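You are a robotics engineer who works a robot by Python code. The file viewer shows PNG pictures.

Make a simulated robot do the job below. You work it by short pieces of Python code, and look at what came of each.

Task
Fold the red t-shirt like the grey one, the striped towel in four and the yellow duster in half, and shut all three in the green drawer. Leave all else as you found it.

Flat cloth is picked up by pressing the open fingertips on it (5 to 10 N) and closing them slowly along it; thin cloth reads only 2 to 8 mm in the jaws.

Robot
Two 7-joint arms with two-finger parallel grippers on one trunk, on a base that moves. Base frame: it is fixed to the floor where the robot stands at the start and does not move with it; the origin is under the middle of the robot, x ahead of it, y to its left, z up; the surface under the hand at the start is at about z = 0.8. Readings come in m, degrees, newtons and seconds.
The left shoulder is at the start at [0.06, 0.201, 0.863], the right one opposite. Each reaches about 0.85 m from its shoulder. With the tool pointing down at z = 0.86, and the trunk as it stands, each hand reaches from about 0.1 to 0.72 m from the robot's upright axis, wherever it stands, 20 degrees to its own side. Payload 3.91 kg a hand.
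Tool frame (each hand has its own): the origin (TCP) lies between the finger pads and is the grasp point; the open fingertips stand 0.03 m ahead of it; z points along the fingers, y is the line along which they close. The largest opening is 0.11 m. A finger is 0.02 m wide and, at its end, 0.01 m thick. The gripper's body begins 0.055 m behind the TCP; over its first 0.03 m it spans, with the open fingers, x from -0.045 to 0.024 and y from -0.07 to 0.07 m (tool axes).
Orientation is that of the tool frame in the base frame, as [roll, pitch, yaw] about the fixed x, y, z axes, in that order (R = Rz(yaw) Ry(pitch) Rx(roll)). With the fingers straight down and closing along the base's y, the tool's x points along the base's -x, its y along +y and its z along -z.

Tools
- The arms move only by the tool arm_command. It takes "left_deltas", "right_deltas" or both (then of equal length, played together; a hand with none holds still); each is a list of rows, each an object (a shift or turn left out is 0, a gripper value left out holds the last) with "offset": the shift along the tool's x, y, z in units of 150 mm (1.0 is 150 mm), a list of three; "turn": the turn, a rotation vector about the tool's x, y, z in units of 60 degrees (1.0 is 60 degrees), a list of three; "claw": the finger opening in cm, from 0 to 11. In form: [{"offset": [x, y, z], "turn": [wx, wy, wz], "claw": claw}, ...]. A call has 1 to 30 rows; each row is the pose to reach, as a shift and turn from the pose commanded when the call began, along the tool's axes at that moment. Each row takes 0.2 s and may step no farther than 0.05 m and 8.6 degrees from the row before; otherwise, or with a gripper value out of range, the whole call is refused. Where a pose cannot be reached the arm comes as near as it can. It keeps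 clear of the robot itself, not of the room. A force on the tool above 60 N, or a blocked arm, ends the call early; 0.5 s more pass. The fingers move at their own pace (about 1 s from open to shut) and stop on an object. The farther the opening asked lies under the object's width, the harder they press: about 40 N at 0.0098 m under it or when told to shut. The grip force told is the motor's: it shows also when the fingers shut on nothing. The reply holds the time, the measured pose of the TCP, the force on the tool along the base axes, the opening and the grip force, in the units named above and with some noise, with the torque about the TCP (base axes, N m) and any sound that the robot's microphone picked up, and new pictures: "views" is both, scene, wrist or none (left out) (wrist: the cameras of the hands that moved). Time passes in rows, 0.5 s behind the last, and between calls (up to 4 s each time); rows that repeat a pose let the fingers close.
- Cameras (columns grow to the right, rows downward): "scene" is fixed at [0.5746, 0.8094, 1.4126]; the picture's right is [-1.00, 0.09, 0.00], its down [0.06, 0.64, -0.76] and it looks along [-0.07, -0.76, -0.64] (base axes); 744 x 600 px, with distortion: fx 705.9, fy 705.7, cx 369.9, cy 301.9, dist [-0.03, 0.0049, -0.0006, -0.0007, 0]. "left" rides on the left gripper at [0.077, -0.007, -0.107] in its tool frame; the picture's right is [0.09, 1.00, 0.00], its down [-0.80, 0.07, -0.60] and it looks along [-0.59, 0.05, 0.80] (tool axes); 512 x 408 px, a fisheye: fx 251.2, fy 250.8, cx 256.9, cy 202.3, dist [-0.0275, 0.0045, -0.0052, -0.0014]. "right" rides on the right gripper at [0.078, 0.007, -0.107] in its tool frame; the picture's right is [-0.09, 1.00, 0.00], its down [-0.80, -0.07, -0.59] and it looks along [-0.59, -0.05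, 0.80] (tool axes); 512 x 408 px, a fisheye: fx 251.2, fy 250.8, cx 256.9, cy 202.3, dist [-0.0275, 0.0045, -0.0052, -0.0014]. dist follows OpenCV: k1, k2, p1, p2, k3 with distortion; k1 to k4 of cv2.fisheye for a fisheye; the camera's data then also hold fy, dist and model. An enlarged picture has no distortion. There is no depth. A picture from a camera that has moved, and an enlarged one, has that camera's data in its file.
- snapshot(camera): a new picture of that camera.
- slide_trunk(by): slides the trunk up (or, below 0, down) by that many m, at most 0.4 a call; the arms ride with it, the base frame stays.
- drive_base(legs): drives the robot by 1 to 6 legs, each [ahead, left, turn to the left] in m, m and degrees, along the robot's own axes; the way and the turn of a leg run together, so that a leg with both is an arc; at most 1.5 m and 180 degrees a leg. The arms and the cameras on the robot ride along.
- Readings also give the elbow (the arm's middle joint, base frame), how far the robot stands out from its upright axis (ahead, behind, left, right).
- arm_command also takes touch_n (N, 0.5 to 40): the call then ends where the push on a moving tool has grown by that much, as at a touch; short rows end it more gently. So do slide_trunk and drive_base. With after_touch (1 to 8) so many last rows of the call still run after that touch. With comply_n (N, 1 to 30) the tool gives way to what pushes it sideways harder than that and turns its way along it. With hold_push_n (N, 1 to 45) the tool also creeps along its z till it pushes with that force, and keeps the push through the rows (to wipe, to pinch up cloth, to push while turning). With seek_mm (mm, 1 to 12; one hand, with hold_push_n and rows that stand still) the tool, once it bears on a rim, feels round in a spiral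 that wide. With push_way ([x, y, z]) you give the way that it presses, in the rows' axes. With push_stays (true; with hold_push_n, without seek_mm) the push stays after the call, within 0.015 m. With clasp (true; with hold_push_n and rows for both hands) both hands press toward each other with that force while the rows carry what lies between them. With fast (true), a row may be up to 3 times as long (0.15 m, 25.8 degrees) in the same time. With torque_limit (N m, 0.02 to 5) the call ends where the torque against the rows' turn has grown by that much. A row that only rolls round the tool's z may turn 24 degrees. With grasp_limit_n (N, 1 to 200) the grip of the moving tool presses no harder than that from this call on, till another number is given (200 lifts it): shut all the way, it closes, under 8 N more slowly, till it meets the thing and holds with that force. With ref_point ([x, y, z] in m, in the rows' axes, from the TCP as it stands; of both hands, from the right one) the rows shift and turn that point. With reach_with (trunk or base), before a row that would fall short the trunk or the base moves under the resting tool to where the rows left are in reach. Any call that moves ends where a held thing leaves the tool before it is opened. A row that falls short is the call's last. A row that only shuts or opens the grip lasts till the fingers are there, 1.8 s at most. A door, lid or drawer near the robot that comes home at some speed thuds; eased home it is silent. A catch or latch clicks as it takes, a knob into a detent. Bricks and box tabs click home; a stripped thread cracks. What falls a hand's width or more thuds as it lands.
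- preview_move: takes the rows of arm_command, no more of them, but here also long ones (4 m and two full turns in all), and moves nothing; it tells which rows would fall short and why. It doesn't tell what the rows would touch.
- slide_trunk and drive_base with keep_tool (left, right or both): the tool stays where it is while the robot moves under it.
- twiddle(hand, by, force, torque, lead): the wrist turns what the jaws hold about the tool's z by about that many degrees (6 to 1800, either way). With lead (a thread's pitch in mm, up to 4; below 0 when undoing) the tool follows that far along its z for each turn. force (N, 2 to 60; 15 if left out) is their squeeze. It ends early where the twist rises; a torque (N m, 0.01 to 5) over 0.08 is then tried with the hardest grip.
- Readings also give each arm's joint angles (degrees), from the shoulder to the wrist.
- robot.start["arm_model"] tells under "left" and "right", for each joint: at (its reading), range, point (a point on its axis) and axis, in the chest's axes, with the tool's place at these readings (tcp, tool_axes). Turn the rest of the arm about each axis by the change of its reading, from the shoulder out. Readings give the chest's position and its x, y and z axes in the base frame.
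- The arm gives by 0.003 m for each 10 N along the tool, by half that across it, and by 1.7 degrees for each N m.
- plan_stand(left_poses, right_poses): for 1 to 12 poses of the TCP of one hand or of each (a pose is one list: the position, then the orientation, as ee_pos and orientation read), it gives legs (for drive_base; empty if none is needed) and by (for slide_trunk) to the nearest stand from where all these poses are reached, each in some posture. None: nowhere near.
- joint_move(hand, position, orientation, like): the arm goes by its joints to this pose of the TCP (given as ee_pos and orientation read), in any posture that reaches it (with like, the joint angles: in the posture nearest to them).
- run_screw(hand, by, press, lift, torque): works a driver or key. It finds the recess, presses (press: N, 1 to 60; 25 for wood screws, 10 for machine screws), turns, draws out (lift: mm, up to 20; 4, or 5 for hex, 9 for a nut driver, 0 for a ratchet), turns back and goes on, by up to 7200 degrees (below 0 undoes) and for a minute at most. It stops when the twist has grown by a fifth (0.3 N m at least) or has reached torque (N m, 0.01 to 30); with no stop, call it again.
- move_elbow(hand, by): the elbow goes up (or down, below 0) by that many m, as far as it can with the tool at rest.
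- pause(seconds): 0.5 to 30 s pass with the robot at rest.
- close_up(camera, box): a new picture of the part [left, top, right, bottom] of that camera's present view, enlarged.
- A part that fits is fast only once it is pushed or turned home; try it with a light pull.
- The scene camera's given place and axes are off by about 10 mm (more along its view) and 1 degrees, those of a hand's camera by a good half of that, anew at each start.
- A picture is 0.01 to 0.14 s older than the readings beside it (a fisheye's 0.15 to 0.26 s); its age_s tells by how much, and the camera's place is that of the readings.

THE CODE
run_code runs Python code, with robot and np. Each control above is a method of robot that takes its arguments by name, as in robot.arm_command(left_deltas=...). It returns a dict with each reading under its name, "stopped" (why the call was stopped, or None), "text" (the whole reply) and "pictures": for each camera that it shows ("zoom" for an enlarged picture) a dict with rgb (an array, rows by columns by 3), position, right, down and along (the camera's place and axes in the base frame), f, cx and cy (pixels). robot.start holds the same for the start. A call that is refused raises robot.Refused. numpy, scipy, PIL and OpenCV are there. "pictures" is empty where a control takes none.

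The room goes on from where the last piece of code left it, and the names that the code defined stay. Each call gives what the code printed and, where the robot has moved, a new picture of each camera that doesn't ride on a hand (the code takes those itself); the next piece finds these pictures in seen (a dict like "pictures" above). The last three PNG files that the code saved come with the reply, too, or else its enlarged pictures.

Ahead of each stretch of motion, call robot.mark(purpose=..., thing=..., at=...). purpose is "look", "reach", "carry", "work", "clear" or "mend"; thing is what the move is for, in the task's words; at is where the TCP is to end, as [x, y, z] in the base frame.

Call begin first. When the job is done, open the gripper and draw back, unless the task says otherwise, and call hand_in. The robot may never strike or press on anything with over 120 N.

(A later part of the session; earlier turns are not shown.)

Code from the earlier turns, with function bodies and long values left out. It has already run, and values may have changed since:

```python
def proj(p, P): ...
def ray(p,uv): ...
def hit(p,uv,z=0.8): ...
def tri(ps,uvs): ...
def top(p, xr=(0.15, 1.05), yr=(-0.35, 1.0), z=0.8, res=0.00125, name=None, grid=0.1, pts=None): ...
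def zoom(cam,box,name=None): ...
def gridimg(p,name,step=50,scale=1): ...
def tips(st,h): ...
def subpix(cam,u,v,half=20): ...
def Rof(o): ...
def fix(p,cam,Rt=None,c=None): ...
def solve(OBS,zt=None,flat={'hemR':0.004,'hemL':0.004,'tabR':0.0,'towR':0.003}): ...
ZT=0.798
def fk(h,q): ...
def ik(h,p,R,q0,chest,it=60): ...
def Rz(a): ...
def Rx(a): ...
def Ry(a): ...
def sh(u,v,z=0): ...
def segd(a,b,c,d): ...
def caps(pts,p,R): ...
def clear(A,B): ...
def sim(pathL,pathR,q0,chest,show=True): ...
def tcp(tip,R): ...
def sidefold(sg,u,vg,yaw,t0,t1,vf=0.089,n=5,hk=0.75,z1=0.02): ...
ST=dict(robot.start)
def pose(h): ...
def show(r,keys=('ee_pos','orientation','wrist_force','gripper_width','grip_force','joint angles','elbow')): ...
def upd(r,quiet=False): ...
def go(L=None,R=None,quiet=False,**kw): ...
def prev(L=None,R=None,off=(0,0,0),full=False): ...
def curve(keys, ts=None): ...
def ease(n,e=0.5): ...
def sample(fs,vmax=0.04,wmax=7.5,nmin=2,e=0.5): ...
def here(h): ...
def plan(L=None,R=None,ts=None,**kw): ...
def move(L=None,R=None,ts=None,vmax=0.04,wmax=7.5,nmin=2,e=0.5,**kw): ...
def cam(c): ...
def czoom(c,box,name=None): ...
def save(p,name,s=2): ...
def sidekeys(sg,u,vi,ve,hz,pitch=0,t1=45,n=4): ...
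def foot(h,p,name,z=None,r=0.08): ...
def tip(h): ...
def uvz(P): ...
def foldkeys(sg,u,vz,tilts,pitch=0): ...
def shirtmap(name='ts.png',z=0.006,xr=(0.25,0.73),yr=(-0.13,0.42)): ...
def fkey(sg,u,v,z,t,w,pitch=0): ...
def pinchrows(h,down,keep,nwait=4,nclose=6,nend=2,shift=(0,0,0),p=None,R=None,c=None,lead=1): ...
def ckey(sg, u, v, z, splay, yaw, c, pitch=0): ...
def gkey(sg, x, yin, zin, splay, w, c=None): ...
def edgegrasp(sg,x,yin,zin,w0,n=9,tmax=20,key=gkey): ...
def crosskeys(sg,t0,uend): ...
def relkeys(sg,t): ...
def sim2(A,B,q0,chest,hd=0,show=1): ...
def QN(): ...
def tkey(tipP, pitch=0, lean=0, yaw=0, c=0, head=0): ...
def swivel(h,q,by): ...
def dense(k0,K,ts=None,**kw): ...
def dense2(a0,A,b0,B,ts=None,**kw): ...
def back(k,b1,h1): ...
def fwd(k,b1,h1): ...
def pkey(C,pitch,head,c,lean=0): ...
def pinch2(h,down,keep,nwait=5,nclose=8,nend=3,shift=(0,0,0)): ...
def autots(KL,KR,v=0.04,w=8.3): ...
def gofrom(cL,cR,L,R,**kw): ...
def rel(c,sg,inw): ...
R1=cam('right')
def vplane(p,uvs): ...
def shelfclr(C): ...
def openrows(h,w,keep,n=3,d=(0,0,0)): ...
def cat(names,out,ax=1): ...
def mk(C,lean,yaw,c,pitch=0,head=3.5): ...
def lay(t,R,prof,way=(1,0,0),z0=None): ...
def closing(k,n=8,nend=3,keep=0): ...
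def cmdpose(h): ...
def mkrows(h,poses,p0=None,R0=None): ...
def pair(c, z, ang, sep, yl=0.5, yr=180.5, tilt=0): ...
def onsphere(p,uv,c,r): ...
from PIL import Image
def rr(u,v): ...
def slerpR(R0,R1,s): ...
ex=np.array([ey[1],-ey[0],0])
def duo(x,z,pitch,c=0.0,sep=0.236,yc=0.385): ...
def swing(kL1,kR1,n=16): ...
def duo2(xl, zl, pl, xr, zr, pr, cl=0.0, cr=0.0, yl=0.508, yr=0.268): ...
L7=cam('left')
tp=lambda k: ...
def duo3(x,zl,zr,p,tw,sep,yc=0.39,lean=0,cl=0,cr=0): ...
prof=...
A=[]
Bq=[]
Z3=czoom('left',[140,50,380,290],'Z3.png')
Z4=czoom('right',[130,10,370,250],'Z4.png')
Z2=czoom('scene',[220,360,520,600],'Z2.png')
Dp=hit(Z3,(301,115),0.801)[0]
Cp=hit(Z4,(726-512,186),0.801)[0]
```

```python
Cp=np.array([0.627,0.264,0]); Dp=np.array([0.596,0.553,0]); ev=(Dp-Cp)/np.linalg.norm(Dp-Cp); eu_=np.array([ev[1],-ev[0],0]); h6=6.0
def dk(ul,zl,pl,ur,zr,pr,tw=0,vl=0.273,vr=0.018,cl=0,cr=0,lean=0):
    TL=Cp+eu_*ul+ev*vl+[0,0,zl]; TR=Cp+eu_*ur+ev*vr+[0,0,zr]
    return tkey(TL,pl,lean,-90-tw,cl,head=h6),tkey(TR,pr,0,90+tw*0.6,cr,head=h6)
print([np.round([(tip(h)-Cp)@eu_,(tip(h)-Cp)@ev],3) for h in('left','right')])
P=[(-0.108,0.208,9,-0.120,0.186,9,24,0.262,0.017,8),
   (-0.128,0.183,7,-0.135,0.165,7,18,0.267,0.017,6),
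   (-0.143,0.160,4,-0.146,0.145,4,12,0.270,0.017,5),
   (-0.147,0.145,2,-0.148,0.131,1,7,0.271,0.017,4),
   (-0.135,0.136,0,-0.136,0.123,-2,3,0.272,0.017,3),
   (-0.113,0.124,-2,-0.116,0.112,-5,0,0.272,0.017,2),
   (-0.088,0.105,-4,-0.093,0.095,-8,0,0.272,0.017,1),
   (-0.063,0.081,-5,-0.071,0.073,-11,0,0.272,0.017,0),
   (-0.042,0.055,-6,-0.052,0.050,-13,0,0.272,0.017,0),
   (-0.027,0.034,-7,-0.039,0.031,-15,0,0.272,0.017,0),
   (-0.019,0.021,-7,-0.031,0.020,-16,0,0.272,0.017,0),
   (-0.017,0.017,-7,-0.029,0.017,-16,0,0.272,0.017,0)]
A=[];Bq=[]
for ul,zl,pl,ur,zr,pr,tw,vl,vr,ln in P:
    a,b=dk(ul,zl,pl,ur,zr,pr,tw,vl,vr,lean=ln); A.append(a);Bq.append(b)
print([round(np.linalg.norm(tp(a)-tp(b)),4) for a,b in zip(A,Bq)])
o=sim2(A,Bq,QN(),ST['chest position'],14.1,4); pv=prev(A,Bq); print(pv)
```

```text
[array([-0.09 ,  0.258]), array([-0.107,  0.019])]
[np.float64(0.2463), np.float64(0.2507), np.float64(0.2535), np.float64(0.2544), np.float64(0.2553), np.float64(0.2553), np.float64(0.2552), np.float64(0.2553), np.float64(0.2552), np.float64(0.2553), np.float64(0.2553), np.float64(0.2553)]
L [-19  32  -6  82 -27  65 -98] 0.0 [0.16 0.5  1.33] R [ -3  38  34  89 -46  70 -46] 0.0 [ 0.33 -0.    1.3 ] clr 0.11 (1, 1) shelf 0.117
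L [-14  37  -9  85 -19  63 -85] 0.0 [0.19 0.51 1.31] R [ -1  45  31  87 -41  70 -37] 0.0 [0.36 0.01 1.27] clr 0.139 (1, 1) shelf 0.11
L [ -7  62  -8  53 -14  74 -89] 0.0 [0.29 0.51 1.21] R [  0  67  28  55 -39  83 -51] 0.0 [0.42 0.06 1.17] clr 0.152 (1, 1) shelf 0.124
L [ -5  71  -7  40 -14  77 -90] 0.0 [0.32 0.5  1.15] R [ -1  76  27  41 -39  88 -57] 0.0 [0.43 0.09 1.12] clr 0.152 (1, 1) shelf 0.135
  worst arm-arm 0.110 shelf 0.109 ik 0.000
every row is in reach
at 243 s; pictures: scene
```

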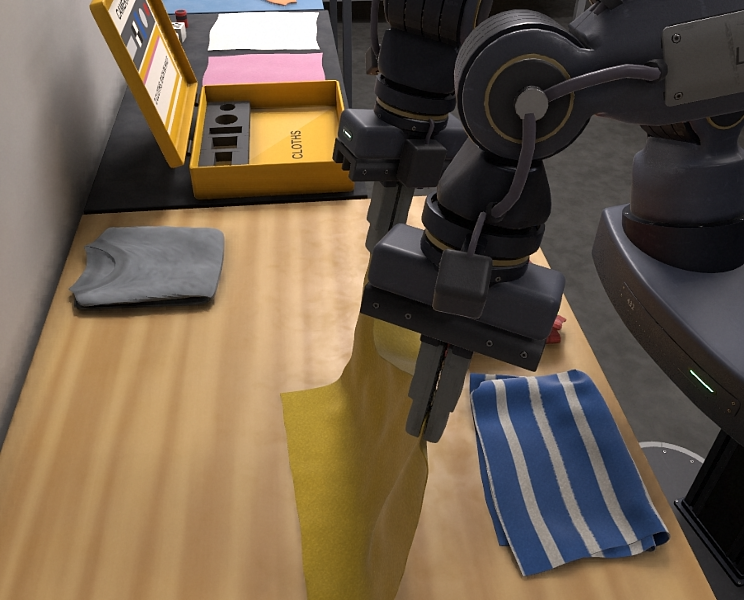

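```python
A=[];Bq=[]
for ul,zl,pl,ur,zr,pr,tw,vl,vr,ln in P:
    a,b=dk(ul,zl,pl*(2 if pl<0 else 1),ur,zr,pr*(1.4 if pr<0 else 1),tw,vl,vr,lean=ln); A.append(a);Bq.append(b)
pv=prev(A,Bq); print(pv)
if 'every row' in pv:
    robot.mark(purpose='work',thing='yellow duster',at=list(map(float,A[-1][0])))
    r=go(A,Bq)
    R9=cam('right'); L9=cam('left'); S9=cam('scene')
    Z3=czoom('left',[80,30,400,260],'Z3.png'); Z4=czoom('right',[130,10,450,250],'Z4.png'); cat(['Z3.png','Z4.png'],'c.png')
    Z2=czoom('scene',[220,340,540,600],'Z2.png')
```

```text
every row is in reach
t 246.7 stopped None base [0.0002, 0.21, 14.1] chest [0.0032, 0.2099, 1.042]
  left [0.5896, 0.5339, 0.8447] [-165.9, 0.0, 95.9] [0.3, -0.3, 0.7] 0.0019 40.0 [-4.4, 80.4, -6.8, 21.8, -14.1, 93.2, -92.2] [0.333, 0.495, 1.104]
  right [0.6078, 0.2787, 0.8428] [157.7, -0.2, -83.9] [0.5, -0.4, 0.3] 0.0019 39.5 [-3.2, 81.9, 26.7, 28.4, -36.8, 98.7, -61.2] [0.431, 0.111, 1.093]
  >> left joints allow a turn about the tool's z of: [80.0, -270.0] | right joints allow a turn about the tool's z of: [240.0, -110.0]
at 247 s; pictures: scene, c.png, Z2.png
```

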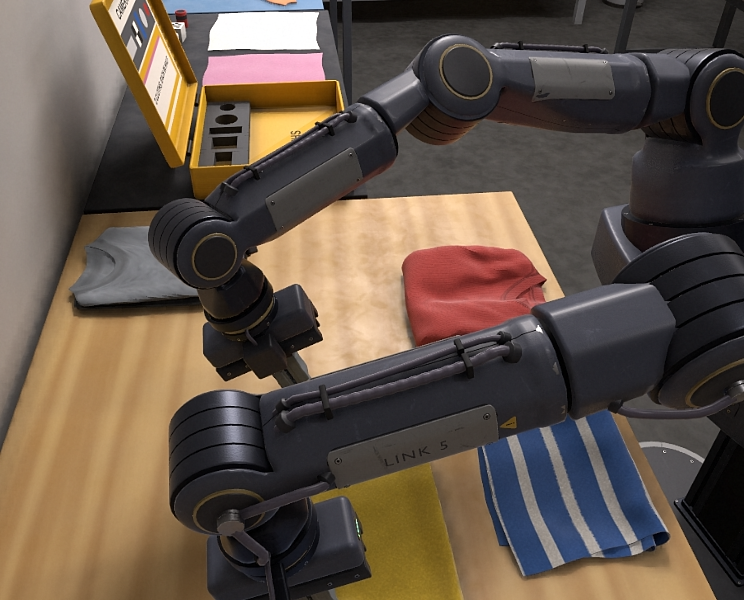

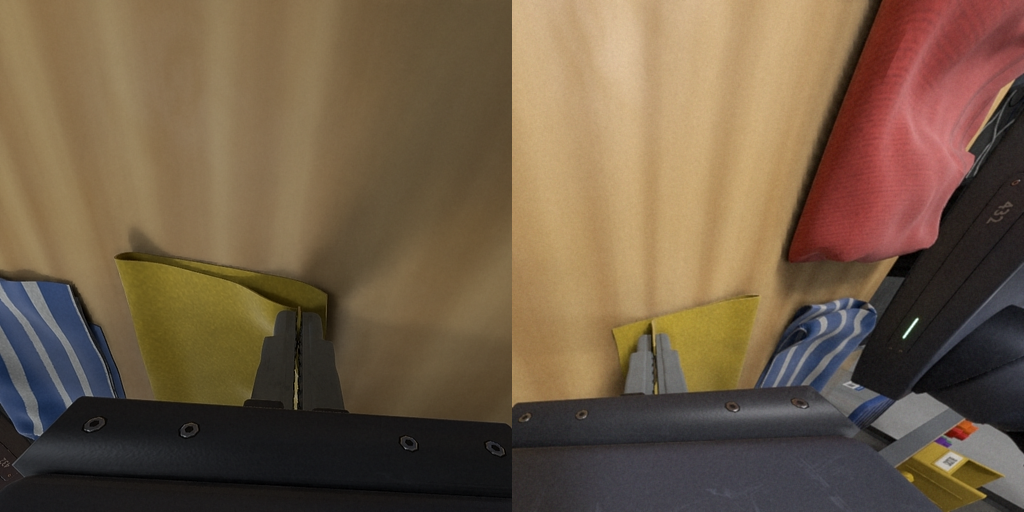

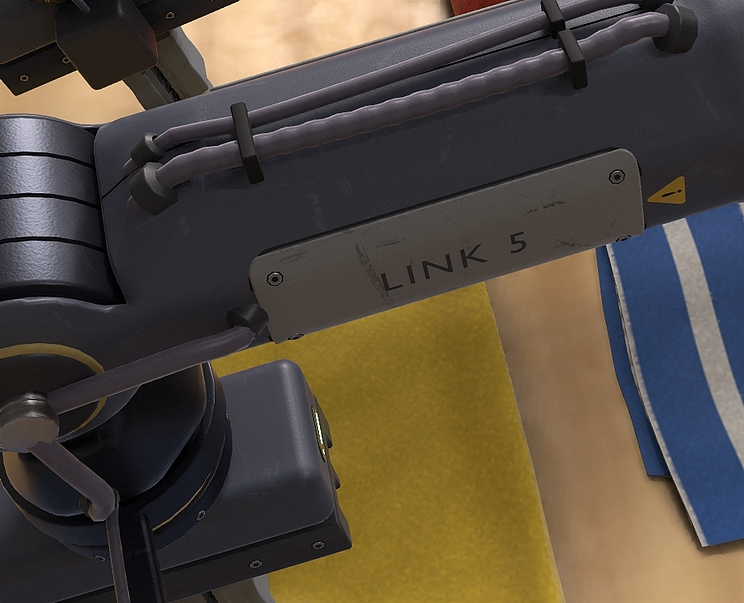

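```python
uvd=lambda P:np.round([(np.ravel(P)-Cp)@eu_,(np.ravel(P)-Cp)@ev],4)
print('D',uvd(hit(Z3,(327,294),0.801)),'C',uvd(hit(Z4,(100,329),0.801)))
print('foldL',uvd(hit(Z3,(115,257),0.808)),'foldR',uvd(hit(Z4,(246,295),0.803)))
Z5=czoom('left',[200,110,330,220],'Z5.png'); Z6=czoom('right',[200,90,330,220],'Z6.png'); cat(['Z5.png','Z6.png'],'c.png')
```

```text
D [-0.0036  0.2886] C [0.0009 0.0006]
foldL [-0.1371  0.2917] foldR [-1.465e-01 -1.000e-04]
at 247 s; pictures: c.png
```

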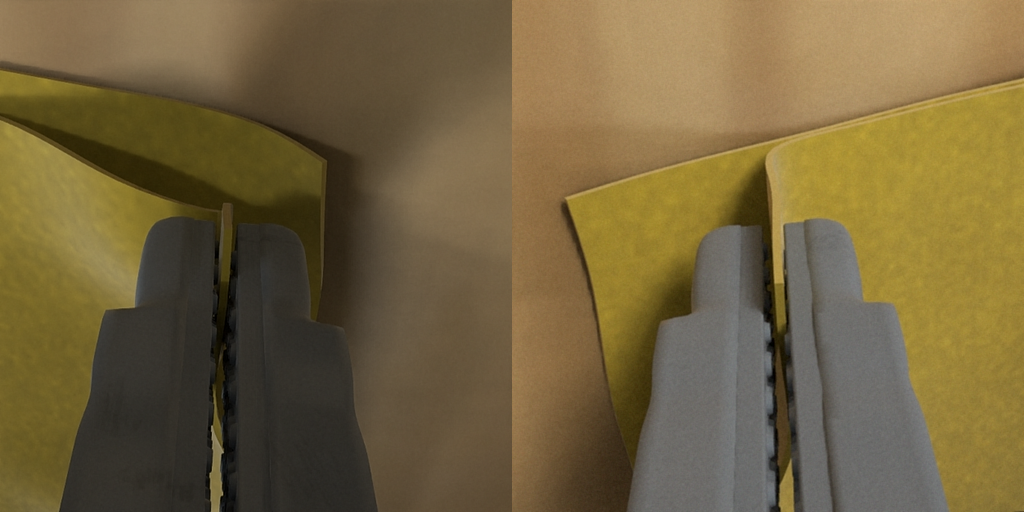

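```python
save(R9,'R9.png',1); save(L9,'L9.png',1); cat(['L9.png','R9.png'],'c0.png')
Q=[(-0.016,0.016,-13,-0.028,0.017,-22,0.8),(-0.015,0.016,-12,-0.027,0.017,-21,1.6),(-0.013,0.016,-10,-0.025,0.017,-19,2.2),(-0.010,0.016,-8,-0.020,0.017,-16,2.4),
   (-0.002,0.016,-5,-0.008,0.016,-11,2.4),(0.008,0.017,-2,0.005,0.016,-6,2.4),(0.016,0.024,2,0.015,0.022,-1,2.4),(0.018,0.042,7,0.018,0.04,5,2.4),(0.012,0.072,13,0.012,0.07,11,2.4),
   (-0.004,0.105,18,-0.004,0.103,17,2.4),(-0.025,0.135,22,-0.025,0.133,21,2.4),(-0.045,0.155,25,-0.045,0.153,24,2.4),(-0.055,0.162,26,-0.055,0.16,25,2.4)]
A=[];Bq=[]
for ul,zl,pl,ur,zr,pr,c in Q:
    a,b=dk(ul,zl,pl,ur,zr,pr,0,0.272,0.017,cl=c,cr=c); A.append(a);Bq.append(b)
o=sim2(A,Bq,QN(),ST['chest position'],14.1,6); pv=prev(A,Bq); print(pv)
if 'every row' in pv:
    robot.mark(purpose='clear',thing='yellow duster',at=list(map(float,A[-1][0])))
    r=go(A,Bq)
    R9=cam('right'); L9=cam('left'); S9=cam('scene')
    save(R9,'R9.png',1); save(L9,'L9.png',1); cat(['L9.png','R9.png'],'c.png')
    Z2=czoom('scene',[220,340,540,600],'Z2.png')
    print(r['text'])
```

```text
L [ -4  79  -7  25 -14  90 -92] 0.0 [0.33 0.5  1.11] R [ -3  82  27  28 -37  99 -61] 0.0 [0.43 0.11 1.09] clr 0.152 (1, 1) shelf 0.143
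L [ -6  70  -6  43 -15  68 -90] 0.0 [0.31 0.51 1.16] R [ -2  71  24  49 -44  73 -53] 0.0 [0.43 0.08 1.15] clr 0.151 (1, 1) shelf 0.131
L [-14  33 -10  90 -21  35 -81] 0.0 [0.17 0.52 1.33] R [-10  38  19  92 -58  52 -24] 0.0 [0.32 0.02 1.3 ] clr 0.151 (1, 1) shelf 0.104
  worst arm-arm 0.151 shelf 0.104 ik 0.000
every row is in reach
t 249.8 stopped None base [0.0002, 0.21, 14.1] chest [0.0022, 0.2098, 1.0424]
  left [0.5292, 0.5269, 0.9863] [153.9, 0.1, 96.0] [0.3, 0.0, 0.9] 0.025 0.2 [-13.7, 32.3, -9.8, 90.6, -21.7, 34.5, -80.6] [0.166, 0.517, 1.326]
  right [0.5572, 0.2728, 0.9846] [-155.2, 0.3, -84.0] [1.1, 0.2, -0.1] 0.0223 0.1 [-9.3, 38.2, 20.0, 92.5, -58.6, 51.7, -24.1] [0.322, 0.021, 1.304]
  >> left joints allow a turn about the tool's z of: [110.0, -310.0] | right joints allow a turn about the tool's z of: [280.0, -150.0]
time_s: 249.8
left_ee_pos: [0.5292, 0.5269, 0.9863]
left_orientation: [153.9, 0.1, 96.0]
left_wrist_force: [0.3, 0.0, 0.9]
left_wrist_torque: [-0.01, 0.1, 0.0]
left_gripper_width: 0.025
left_grip_force: 0.2
left_joint angles: [-13.7, 32.3, -9.8, 90.6, -21.7, 34.5, -80.6]
left_elbow: [0.166, 0.517, 1.326]
right_ee_pos: [0.5572, 0.2728, 0.9846]
right_orientation: [-155.2, 0.3, -84.0]
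right_wrist_force: [1.1, 0.2, -0.1]
right_wrist_torque: [-0.03, 0.13, 0.0]
right_gripper_width: 0.0223
right_grip_force: 0.1
right_joint angles: [-9.3, 38.2, 20.0, 92.5, -58.6, 51.7, -24.1]
right_elbow: [0.322, 0.021, 1.304]
left joints allow a turn about the tool's z of: [110.0, -310.0]
right joints allow a turn about the tool's z of: [280.0, -150.0]
trunk travel left (down, up): [-0.486, 0.104]
robot x, y, heading: [0.0002, 0.21, 14.1]
stands out: [0.62, 0.29, 0.32, 0.33]
chest position: [0.0022, 0.2098, 1.0424]
chest axes: [[0.97, 0.2432, -0.0023], [-0.2432, 0.97, -0.0003], [0.0022, 0.0008, 1.0]]
at 250 s; pictures: scene, c0.png, c.png, Z2.png
```

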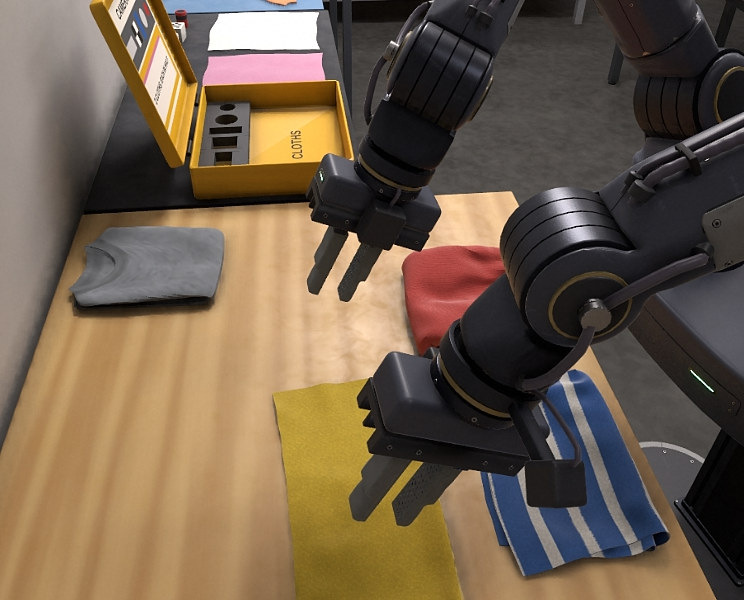

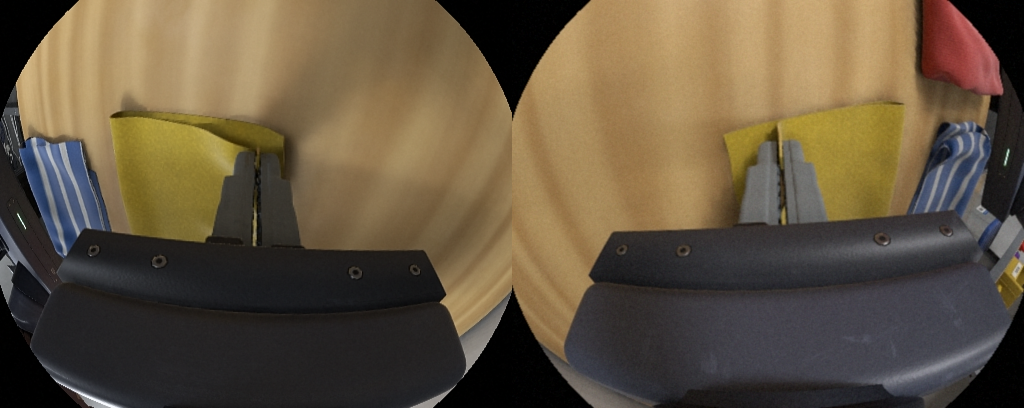

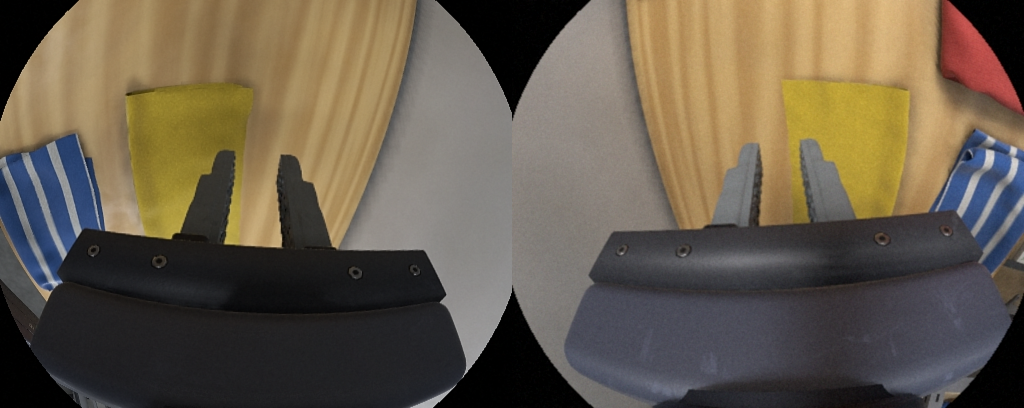

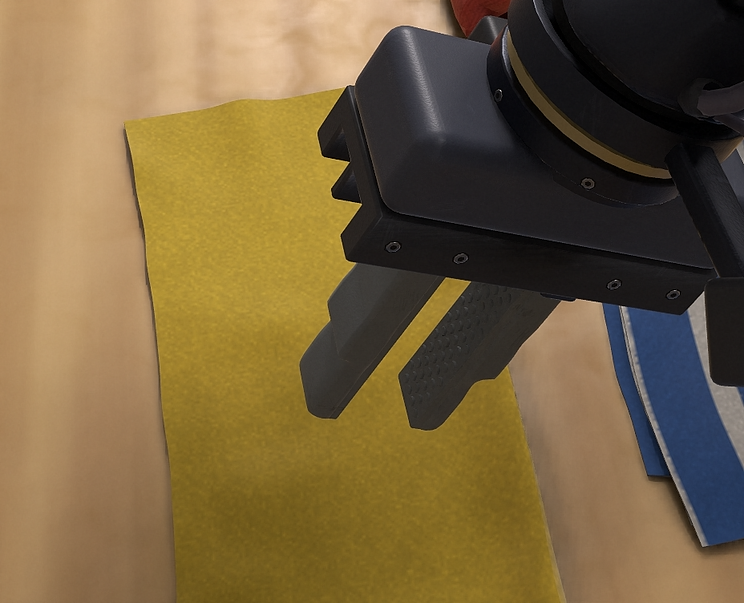

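```python
for nm,p,uvs in [('L',L9,[(126,95),(253,88)]),('R',R9,[(783-512,80),(909-512,90)])]:
    print(nm,[np.round(hit(p,uv,0.803)[0],4) for uv in uvs])
G=[np.array([x,y,z]) for x in(-0.45,-0.6,-0.8) for y in(-0.1,0.2,0.5) for z in (0.1,0.5)]
res=[]
for k_,v in list(globals().items()):
    if isinstance(v,dict) and 'rgb' in v and 'position' in v:
        H,W=v['rgb'].shape[:2]; n=0
        for P_ in G:
            if (P_-v['position'])@np.array(v['along'])<=0: continue
            u=np.ravel(proj(v,P_))
            if 0<u[0]<W and 0<u[1]<H and (W!=512 or H!=408 or (u[1]<225 and np.hypot(u[0]-257,u[1]-202)<255)): n+=1
        if n: res.append((n,k_,np.round(v['position'],2)))
print(sorted(res,key=lambda t:-t[0])[:10])
```

```text
L [array([0.4636, 0.5402, 0.803 ]), array([0.6088, 0.5502, 0.803 ])]
R [array([0.6332, 0.2631, 0.803 ]), array([0.4911, 0.2471, 0.803 ])]
[(18, 'Z4', array([0.65, 0.22, 0.94])), (11, 'L7', array([0.45, 0.58, 1.09])), (9, 'R1', array([0.38, 0.4 , 0.97])), (8, 'Z3', array([0.6 , 0.61, 0.94])), (5, 'R7', array([0.47, 0.2 , 1.06])), (5, 'L8', array([0.51, 0.51, 1.25])), (3, 'L1', array([0.39, 0.66, 0.99])), (2, 'TL', array([0.39, 0.66, 0.99])), (1, 'R8', array([0.48, 0.18, 1.12]))]
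at 250 s; pictures: none, as the robot has not moved
```

```python
from PIL import ImageDraw
def ov(p,name,s=2):
    im=Image.fromarray(p['rgb']); im=im.resize((im.width*s,im.height*s),Image.BICUBIC); d=ImageDraw.Draw(im)
    pts=[(-0.2,-0.13),(-0.78,-0.13),(-0.78,0.53),(-0.2,0.53)]
    for z,col in((0.0,'red'),):
        for (a,b) in zip(pts[:-1],pts[1:]):
            for t in np.linspace(0,1,25):
                P_=np.array([a[0]+(b[0]-a[0])*t,a[1]+(b[1]-a[1])*t,z])
                if (P_-p['position'])@np.array(p['along'])>0:
                    u=np.ravel(proj(p,P_))*s; d.ellipse([u[0]-2,u[1]-2,u[0]+2,u[1]+2],fill=col)
    im.save(name)
ov(L7,'o1.png'); ov(R1,'o2.png'); ov(S9,'o3.png',1)
```

```text
at 250 s; pictures: o1.png, o2.png, o3.png
```

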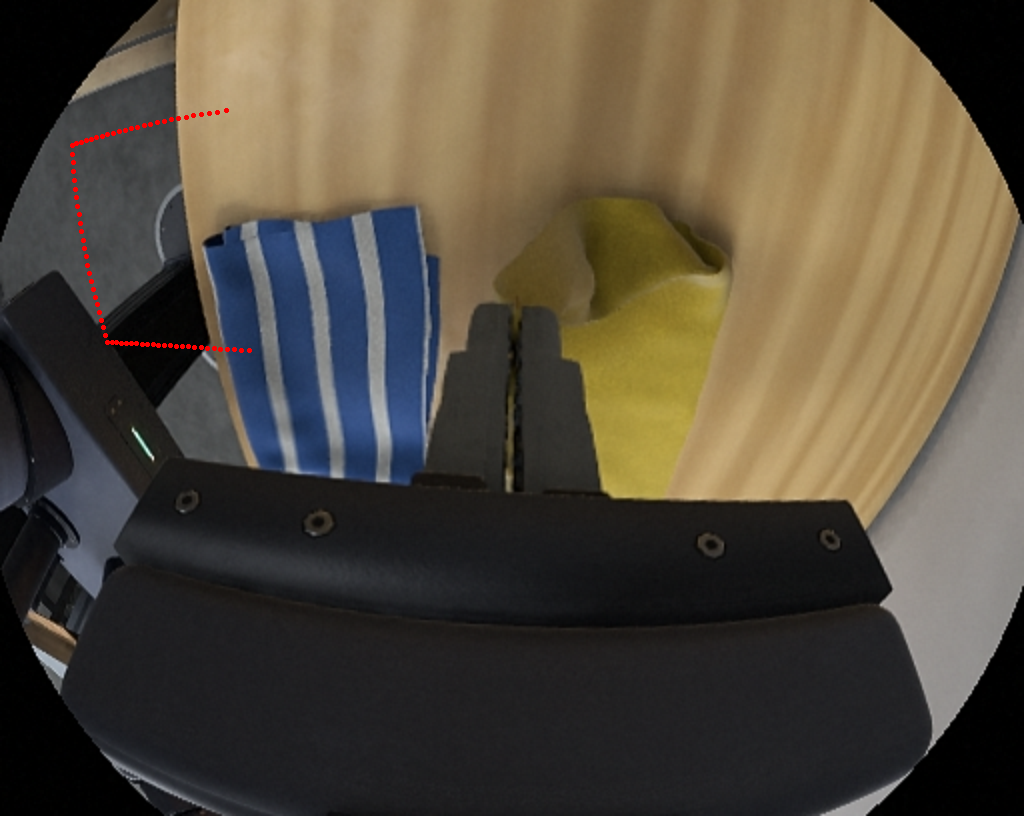

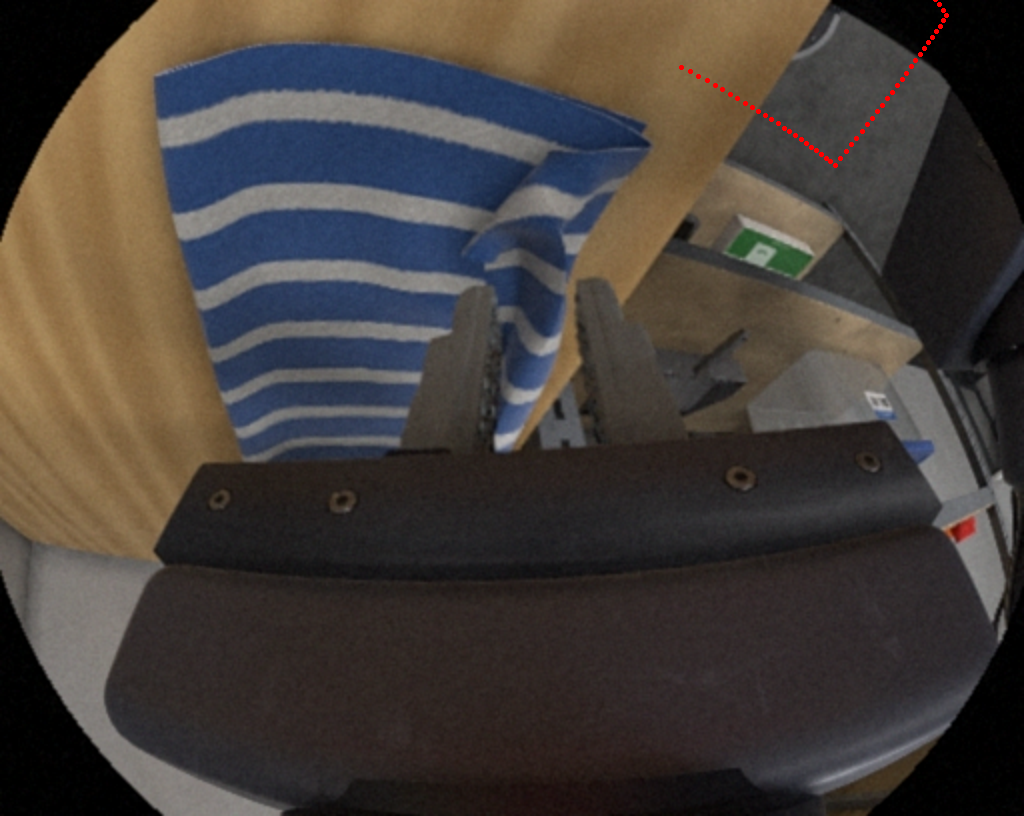

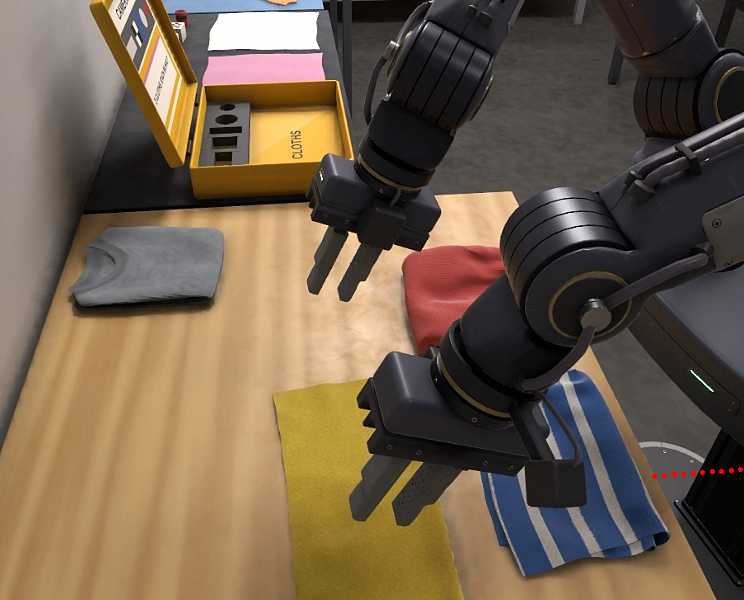

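```python
robot.mark(purpose='reach',thing='green drawer',at=[0.12,0.12,0.985])
r=robot.drive_base(legs=[[-0.441,0.024,-12.1]]); upd(r); print(r['text'])
R9=cam('right'); L9=cam('left'); S9=cam('scene')
save(R9,'R9.png'); save(L9,'L9.png'); save(S9,'S9.png')
```

```text
t 252.8 stopped None base [-0.4362, 0.1746, 1.8] chest [-0.4372, 0.1718, 1.0424]
  left [0.1437, 0.3715, 0.9865] [154.0, 0.1, 83.9] [0.6, -0.2, 0.5] 0.025 0.0 [-13.8, 32.3, -9.8, 90.7, -21.7, 34.5, -80.6] [-0.213, 0.439, 1.326]
  right [0.1186, 0.1172, 0.9848] [-155.3, 0.3, -96.0] [0.5, 0.2, -0.2] 0.0223 0.0 [-9.2, 38.2, 20.0, 92.5, -58.5, 51.8, -24.2] [-0.164, -0.08, 1.304]
time_s: 252.8
left_ee_pos: [0.1437, 0.3715, 0.9865]
left_orientation: [154.0, 0.1, 83.9]
left_wrist_force: [0.6, -0.2, 0.5]
left_wrist_torque: [0.03, 0.11, 0.0]
left_gripper_width: 0.025
left_grip_force: 0.0
left_joint angles: [-13.8, 32.3, -9.8, 90.7, -21.7, 34.5, -80.6]
left_elbow: [-0.213, 0.439, 1.326]
right_ee_pos: [0.1186, 0.1172, 0.9848]
right_orientation: [-155.3, 0.3, -96.0]
right_wrist_force: [0.5, 0.2, -0.2]
right_wrist_torque: [-0.04, 0.06, -0.01]
right_gripper_width: 0.0223
right_grip_force: 0.0
right_joint angles: [-9.2, 38.2, 20.0, 92.5, -58.5, 51.8, -24.2]
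right_elbow: [-0.164, -0.08, 1.304]
trunk travel left (down, up): [-0.487, 0.103]
robot x, y, heading: [-0.4362, 0.1746, 1.8]
stands out: [0.62, 0.29, 0.32, 0.33]
chest position: [-0.4372, 0.1718, 1.0424]
chest axes: [[0.9994, 0.0351, -0.002], [-0.0351, 0.9994, -0.0002], [0.002, 0.0003, 1.0]]
at 253 s; pictures: scene, R9.png, L9.png, S9.png
```

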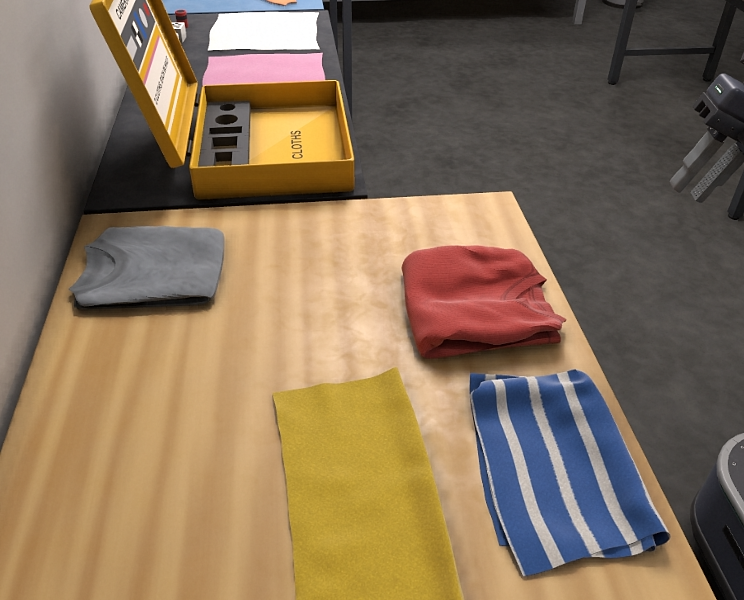

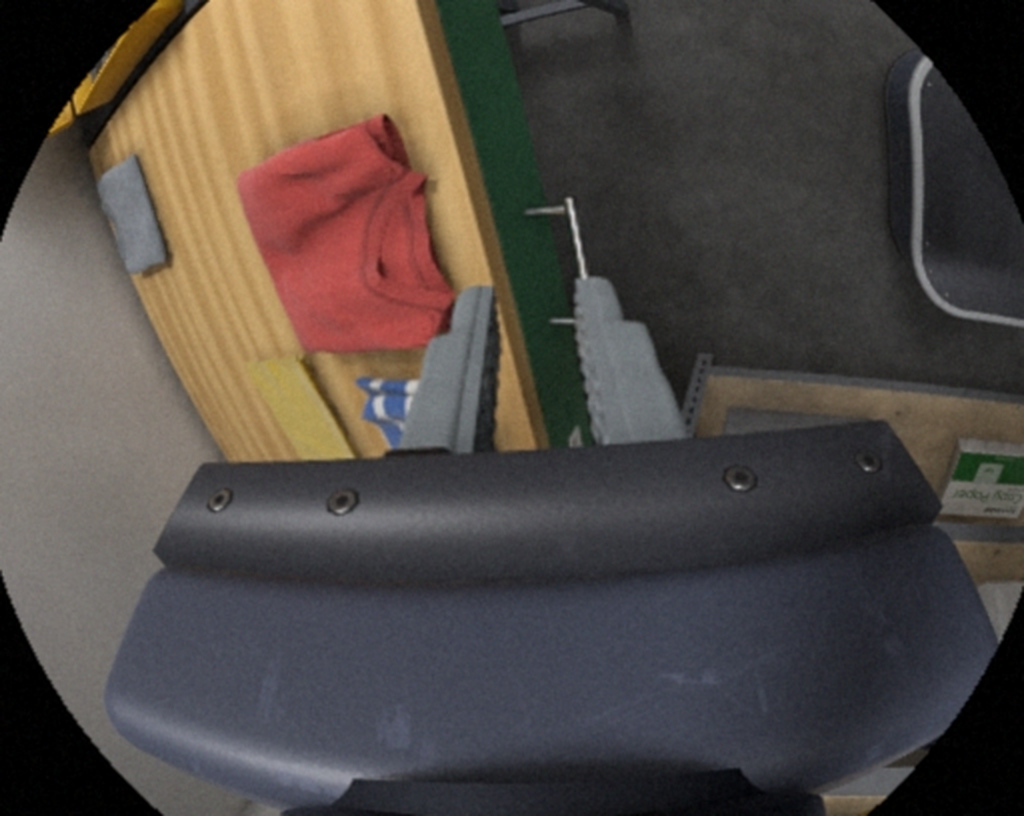

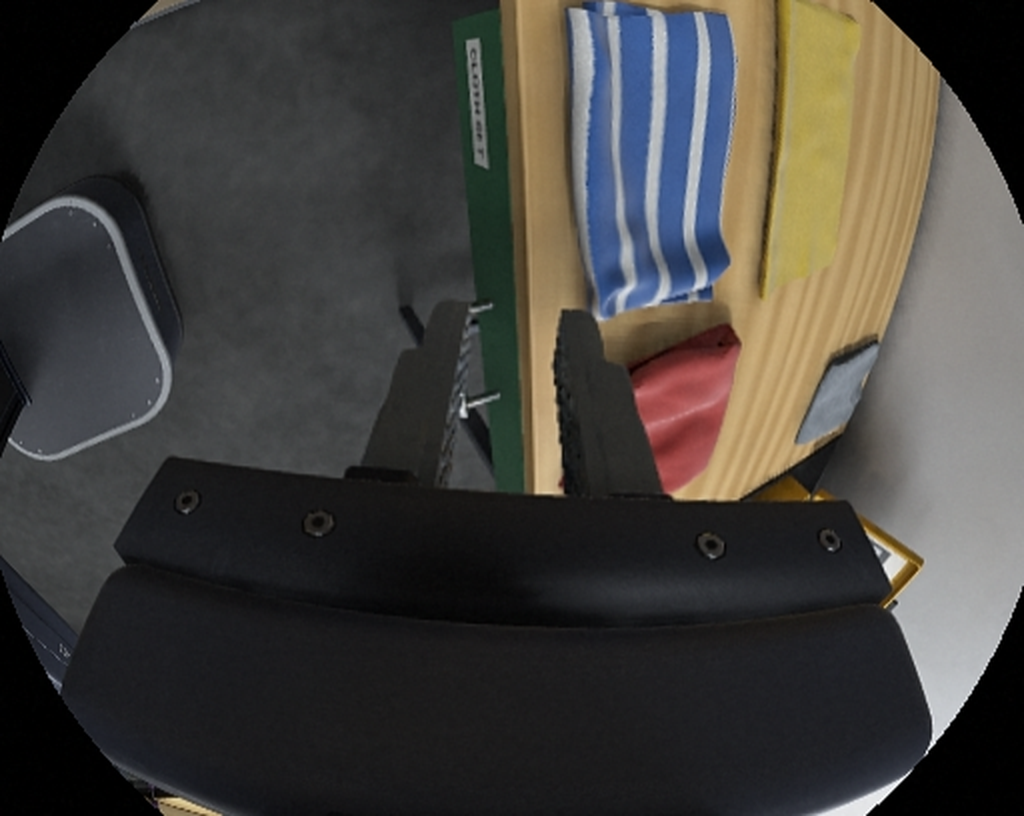

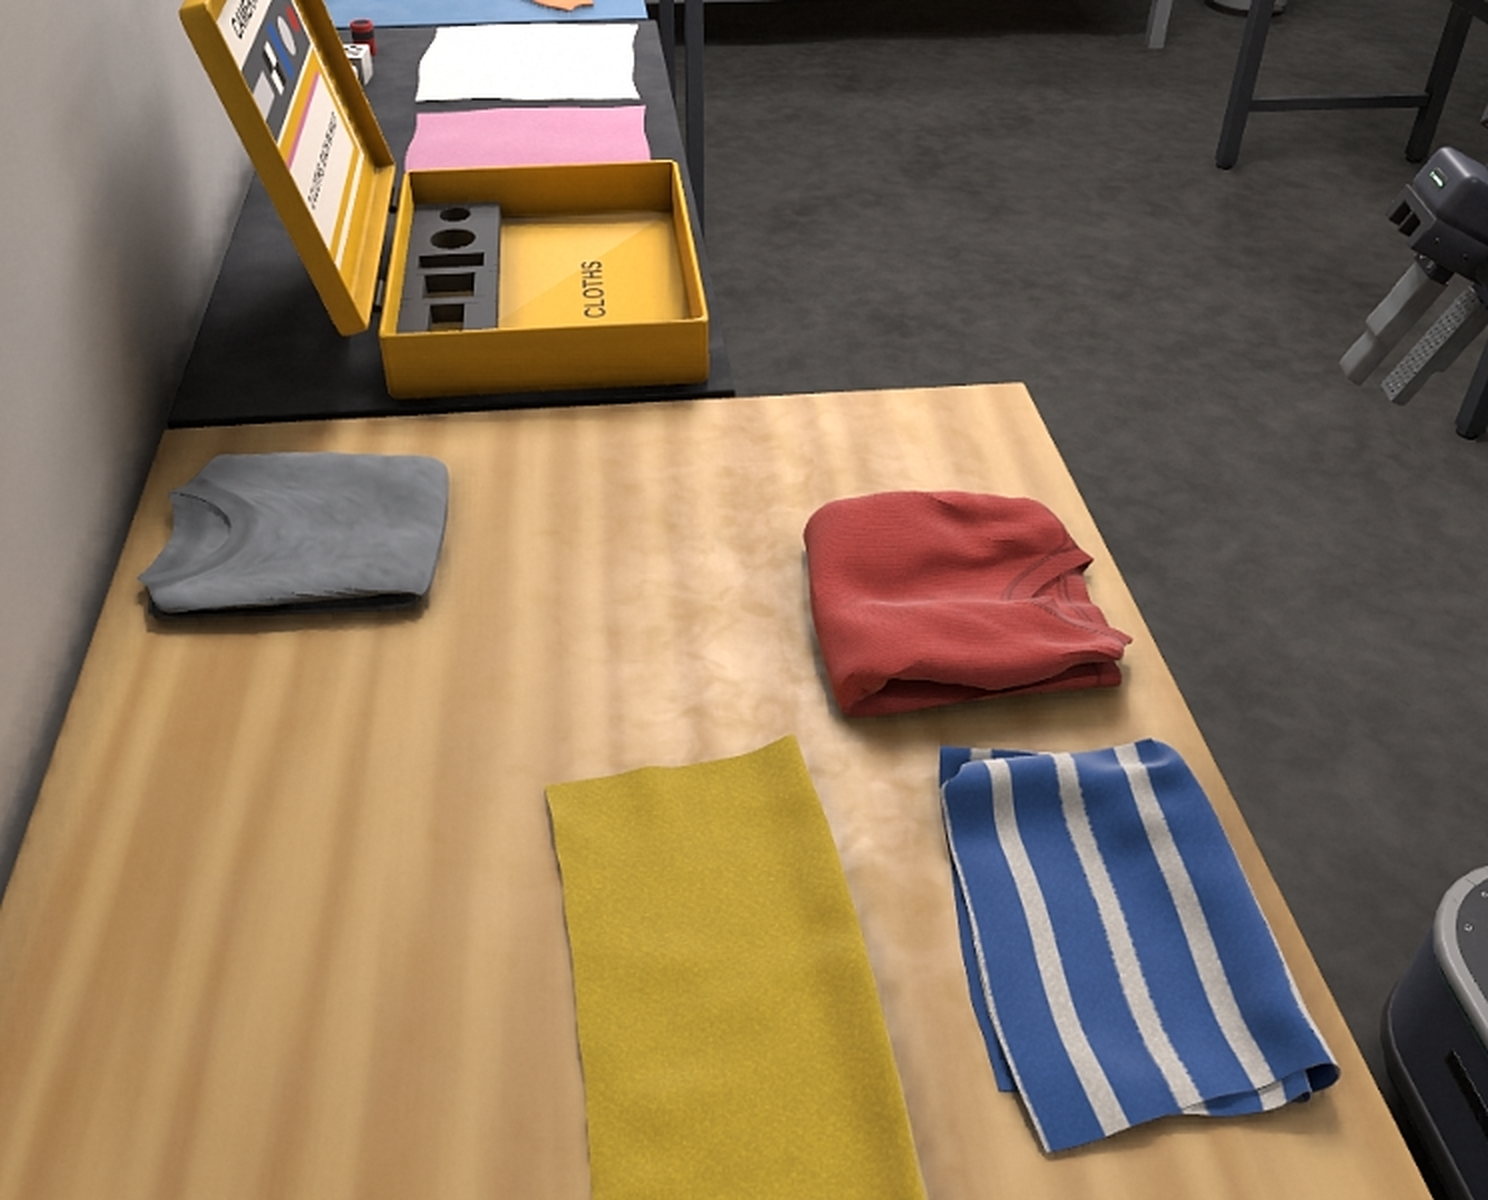

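```python
ZR=czoom('right',[230,85,320,175],'ZR.png'); ZL=czoom('left',[200,135,290,225],'ZL.png'); cat(['ZR.png','ZL.png'],'c.png')
ZL2=czoom('left',[195,0,295,100],'ZL2.png'); ZR2=czoom('right',[195,0,295,100],'ZR2.png'); cat(['ZR2.png','ZL2.png'],'c2.png')
```

```text
at 253 s; pictures: c.png, c2.png
```

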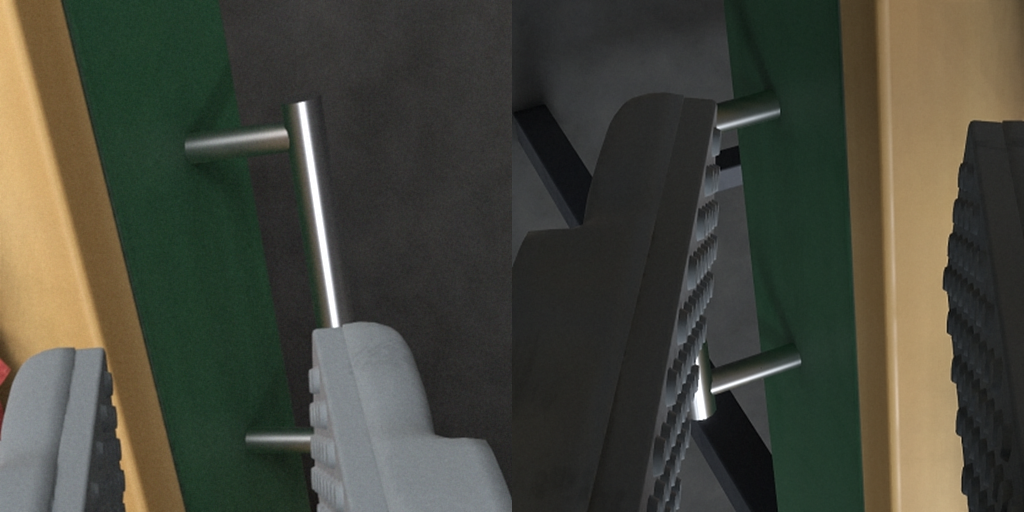

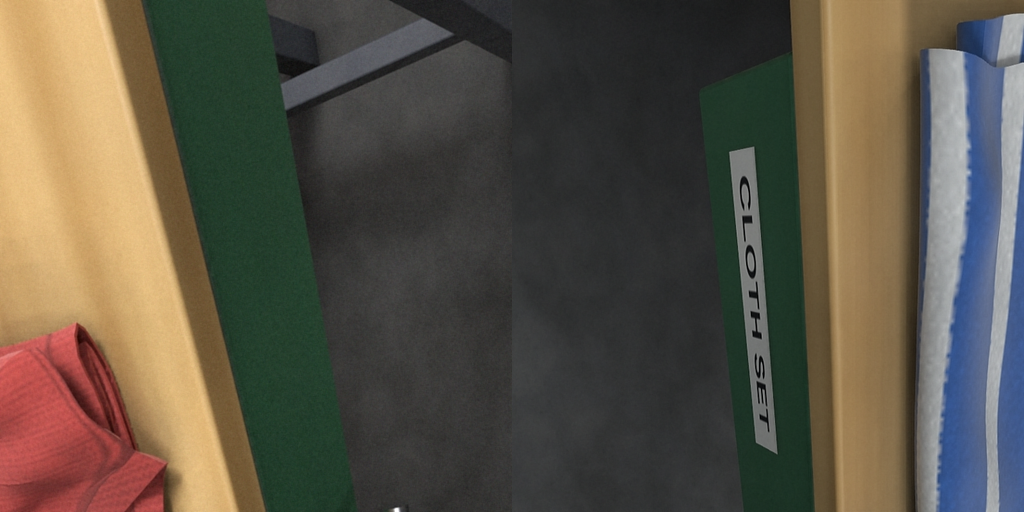

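```python
p1=tri([ZR,ZL],[(186,149),(800-512,355)]); p2=tri([ZR,ZL],[(246,438),(779-512,104)]); e1=tri([ZR,ZL],[(303,103),(704-512,414)]); j1=tri([ZR,ZL],[(289,137),(712-512,381)])
print(p1,p2,e1,j1,sep='\n')
P0=(p1[0]+p2[0])/2
def onplane(p,uv,P0,n):
    d=np.ravel(ray(p,uv)); o=np.array(p['position']); return o+d*((P0-o)@n)/(d@n)
for nm,p,uv in [('LB',ZL2,(700-512,91)),('LT',ZL2,(791-512,54)),('RB',ZR2,(267,0)),('RT',ZR2,(143,0)),('B',ZR,(262,250)),('T',ZR,(122,250)),('edge',ZR,(78,250))]:
    print(nm,np.round(onplane(p,uv,P0,ex),4))
print(hit(ZR,(78,250),0.799),hit(ZR2,(105,0),0.799),hit(ZL2,(820-512,5),0.799))
print(hit(S9,(512,191),0.799),hit(S9,(716,598),0.799))
```

```text
(array([0.2511, 0.1463, 0.7204]), [0.0011, 0.0011])
(array([0.2478, 0.2454, 0.7192]), [0.0012, 0.0012])
(array([0.2115, 0.1358, 0.7233]), [0.0022, 0.0022])
(array([0.2177, 0.1457, 0.7194]), [0.0013, 0.0013])
LB [0.2393 0.4868 0.6815]
LT [0.2393 0.4869 0.7699]
RB [ 0.2581 -0.0519  0.6748]
RT [ 0.2577 -0.039   0.7696]
B [0.2495 0.1939 0.676 ]
T [0.2507 0.16   0.7694]
edge [0.251  0.1518 0.7918]
[[0.2464 0.1494 0.799 ]] [[ 0.2528 -0.0336  0.799 ]] [[0.2354 0.4928 0.799 ]]
[[ 0.2599 -0.15    0.799 ]] [[0.2349 0.5379 0.799 ]]
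at 253 s; pictures: none, as the robot has not moved
```

```python
BAR=np.array([0.2108,0.196,0.721]); hd=2.0
def hk(back,c,pull=0,p=33):
    k=tkey([0,0,0],p,0,90,c,head=hd); z=k[1][:,2]
    T=BAR+z*(0.017-back)-ex*pull
    return tkey([T[0],T[1],T[2]-ZT],p,0,90,c,head=hd)
K=[hk(0.10,3.0),hk(0.045,3.0)]
A,Bq=plan(None,K,None,vmax=0.04,wmax=7,nmin=2,e=0.5)
print(len(Bq),[np.round(tp(b),3) for b in Bq])
allr=Bq+[hk(0,3.0)]+[hk(0,0,pull=d) for d in np.arange(0.03,0.331,0.03)]
print(prev(None,allr))
o=sim2([here('left')]*len(allr),allr,QN(),ST['chest position'],1.8,4)
```

```text
12 [array([0.135, 0.128, 0.934]), array([0.14 , 0.143, 0.905]), array([0.145, 0.161, 0.871]), array([0.152, 0.177, 0.839]), array([0.159, 0.189, 0.81 ]), array([0.166, 0.194, 0.791]), array([0.172, 0.195, 0.776]), array([0.178, 0.195, 0.764]), array([0.183, 0.195, 0.754]), array([0.188, 0.195, 0.748]), array([0.193, 0.195, 0.745]), array([0.196, 0.195, 0.744])]
right hand would fall short: row 24 (row 24: the arm would meet the robot's body; short by 0.011 m and 0.0 degrees; the last pose is in reach with the trunk moved by -0.05 m; with reach_with the robot looks for a place from which the rows are in reach)
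L [-13  32 -10  91 -21  34 -81] 0.0 [-0.21  0.44  1.33] R [-11  42  18  93 -62  49 -21] 0.0 [-0.15 -0.07  1.29] clr 0.144 (1, 1) shelf 0.182
L [-13  32 -10  91 -21  34 -81] 0.0 [-0.21  0.44  1.33] R [-18  60   7  89 -84  35   1] 0.0 [-0.09  0.01  1.23] clr 0.111 (2, 1) shelf 0.182
L [-13  32 -10  91 -21  34 -81] 0.0 [-0.21  0.44  1.33] R [-18  70   4  83 -92  30   6] 0.0 [-0.07  0.03  1.19] clr 0.124 (3, 1) shelf 0.182
L [-13  32 -10  91 -21  34 -81] 0.0 [-0.21  0.44  1.33] R [-15  79   4  70 -89  28   0] 0.0 [-0.05  0.04  1.13] clr 0.137 (5, 1) shelf 0.182
L [-13  32 -10  91 -21  34 -81] 0.0 [-0.21  0.44  1.33] R [ -22   72    0   97 -117   32   40] 0.0 [-0.08  0.06  1.18] clr 0.167 (3, 1) shelf 0.182
L [-13  32 -10  91 -21  34 -81] 0.0 [-0.21  0.44  1.33] R [ -25   72    7  117 -128   49   61] 0.0 [-0.08  0.07  1.19] clr 0.217 (1, 1) shelf 0.182
L [-13  32 -10  91 -21  34 -81] 0.0 [-0.21  0.44  1.33] R [ -31   77   12  128 -128   62   75] 0.0 [-0.09  0.11  1.17] clr 0.168 (0, 1) shelf 0.182
  worst arm-arm 0.111 shelf 0.182 ik 0.000
at 253 s; pictures: scene
```

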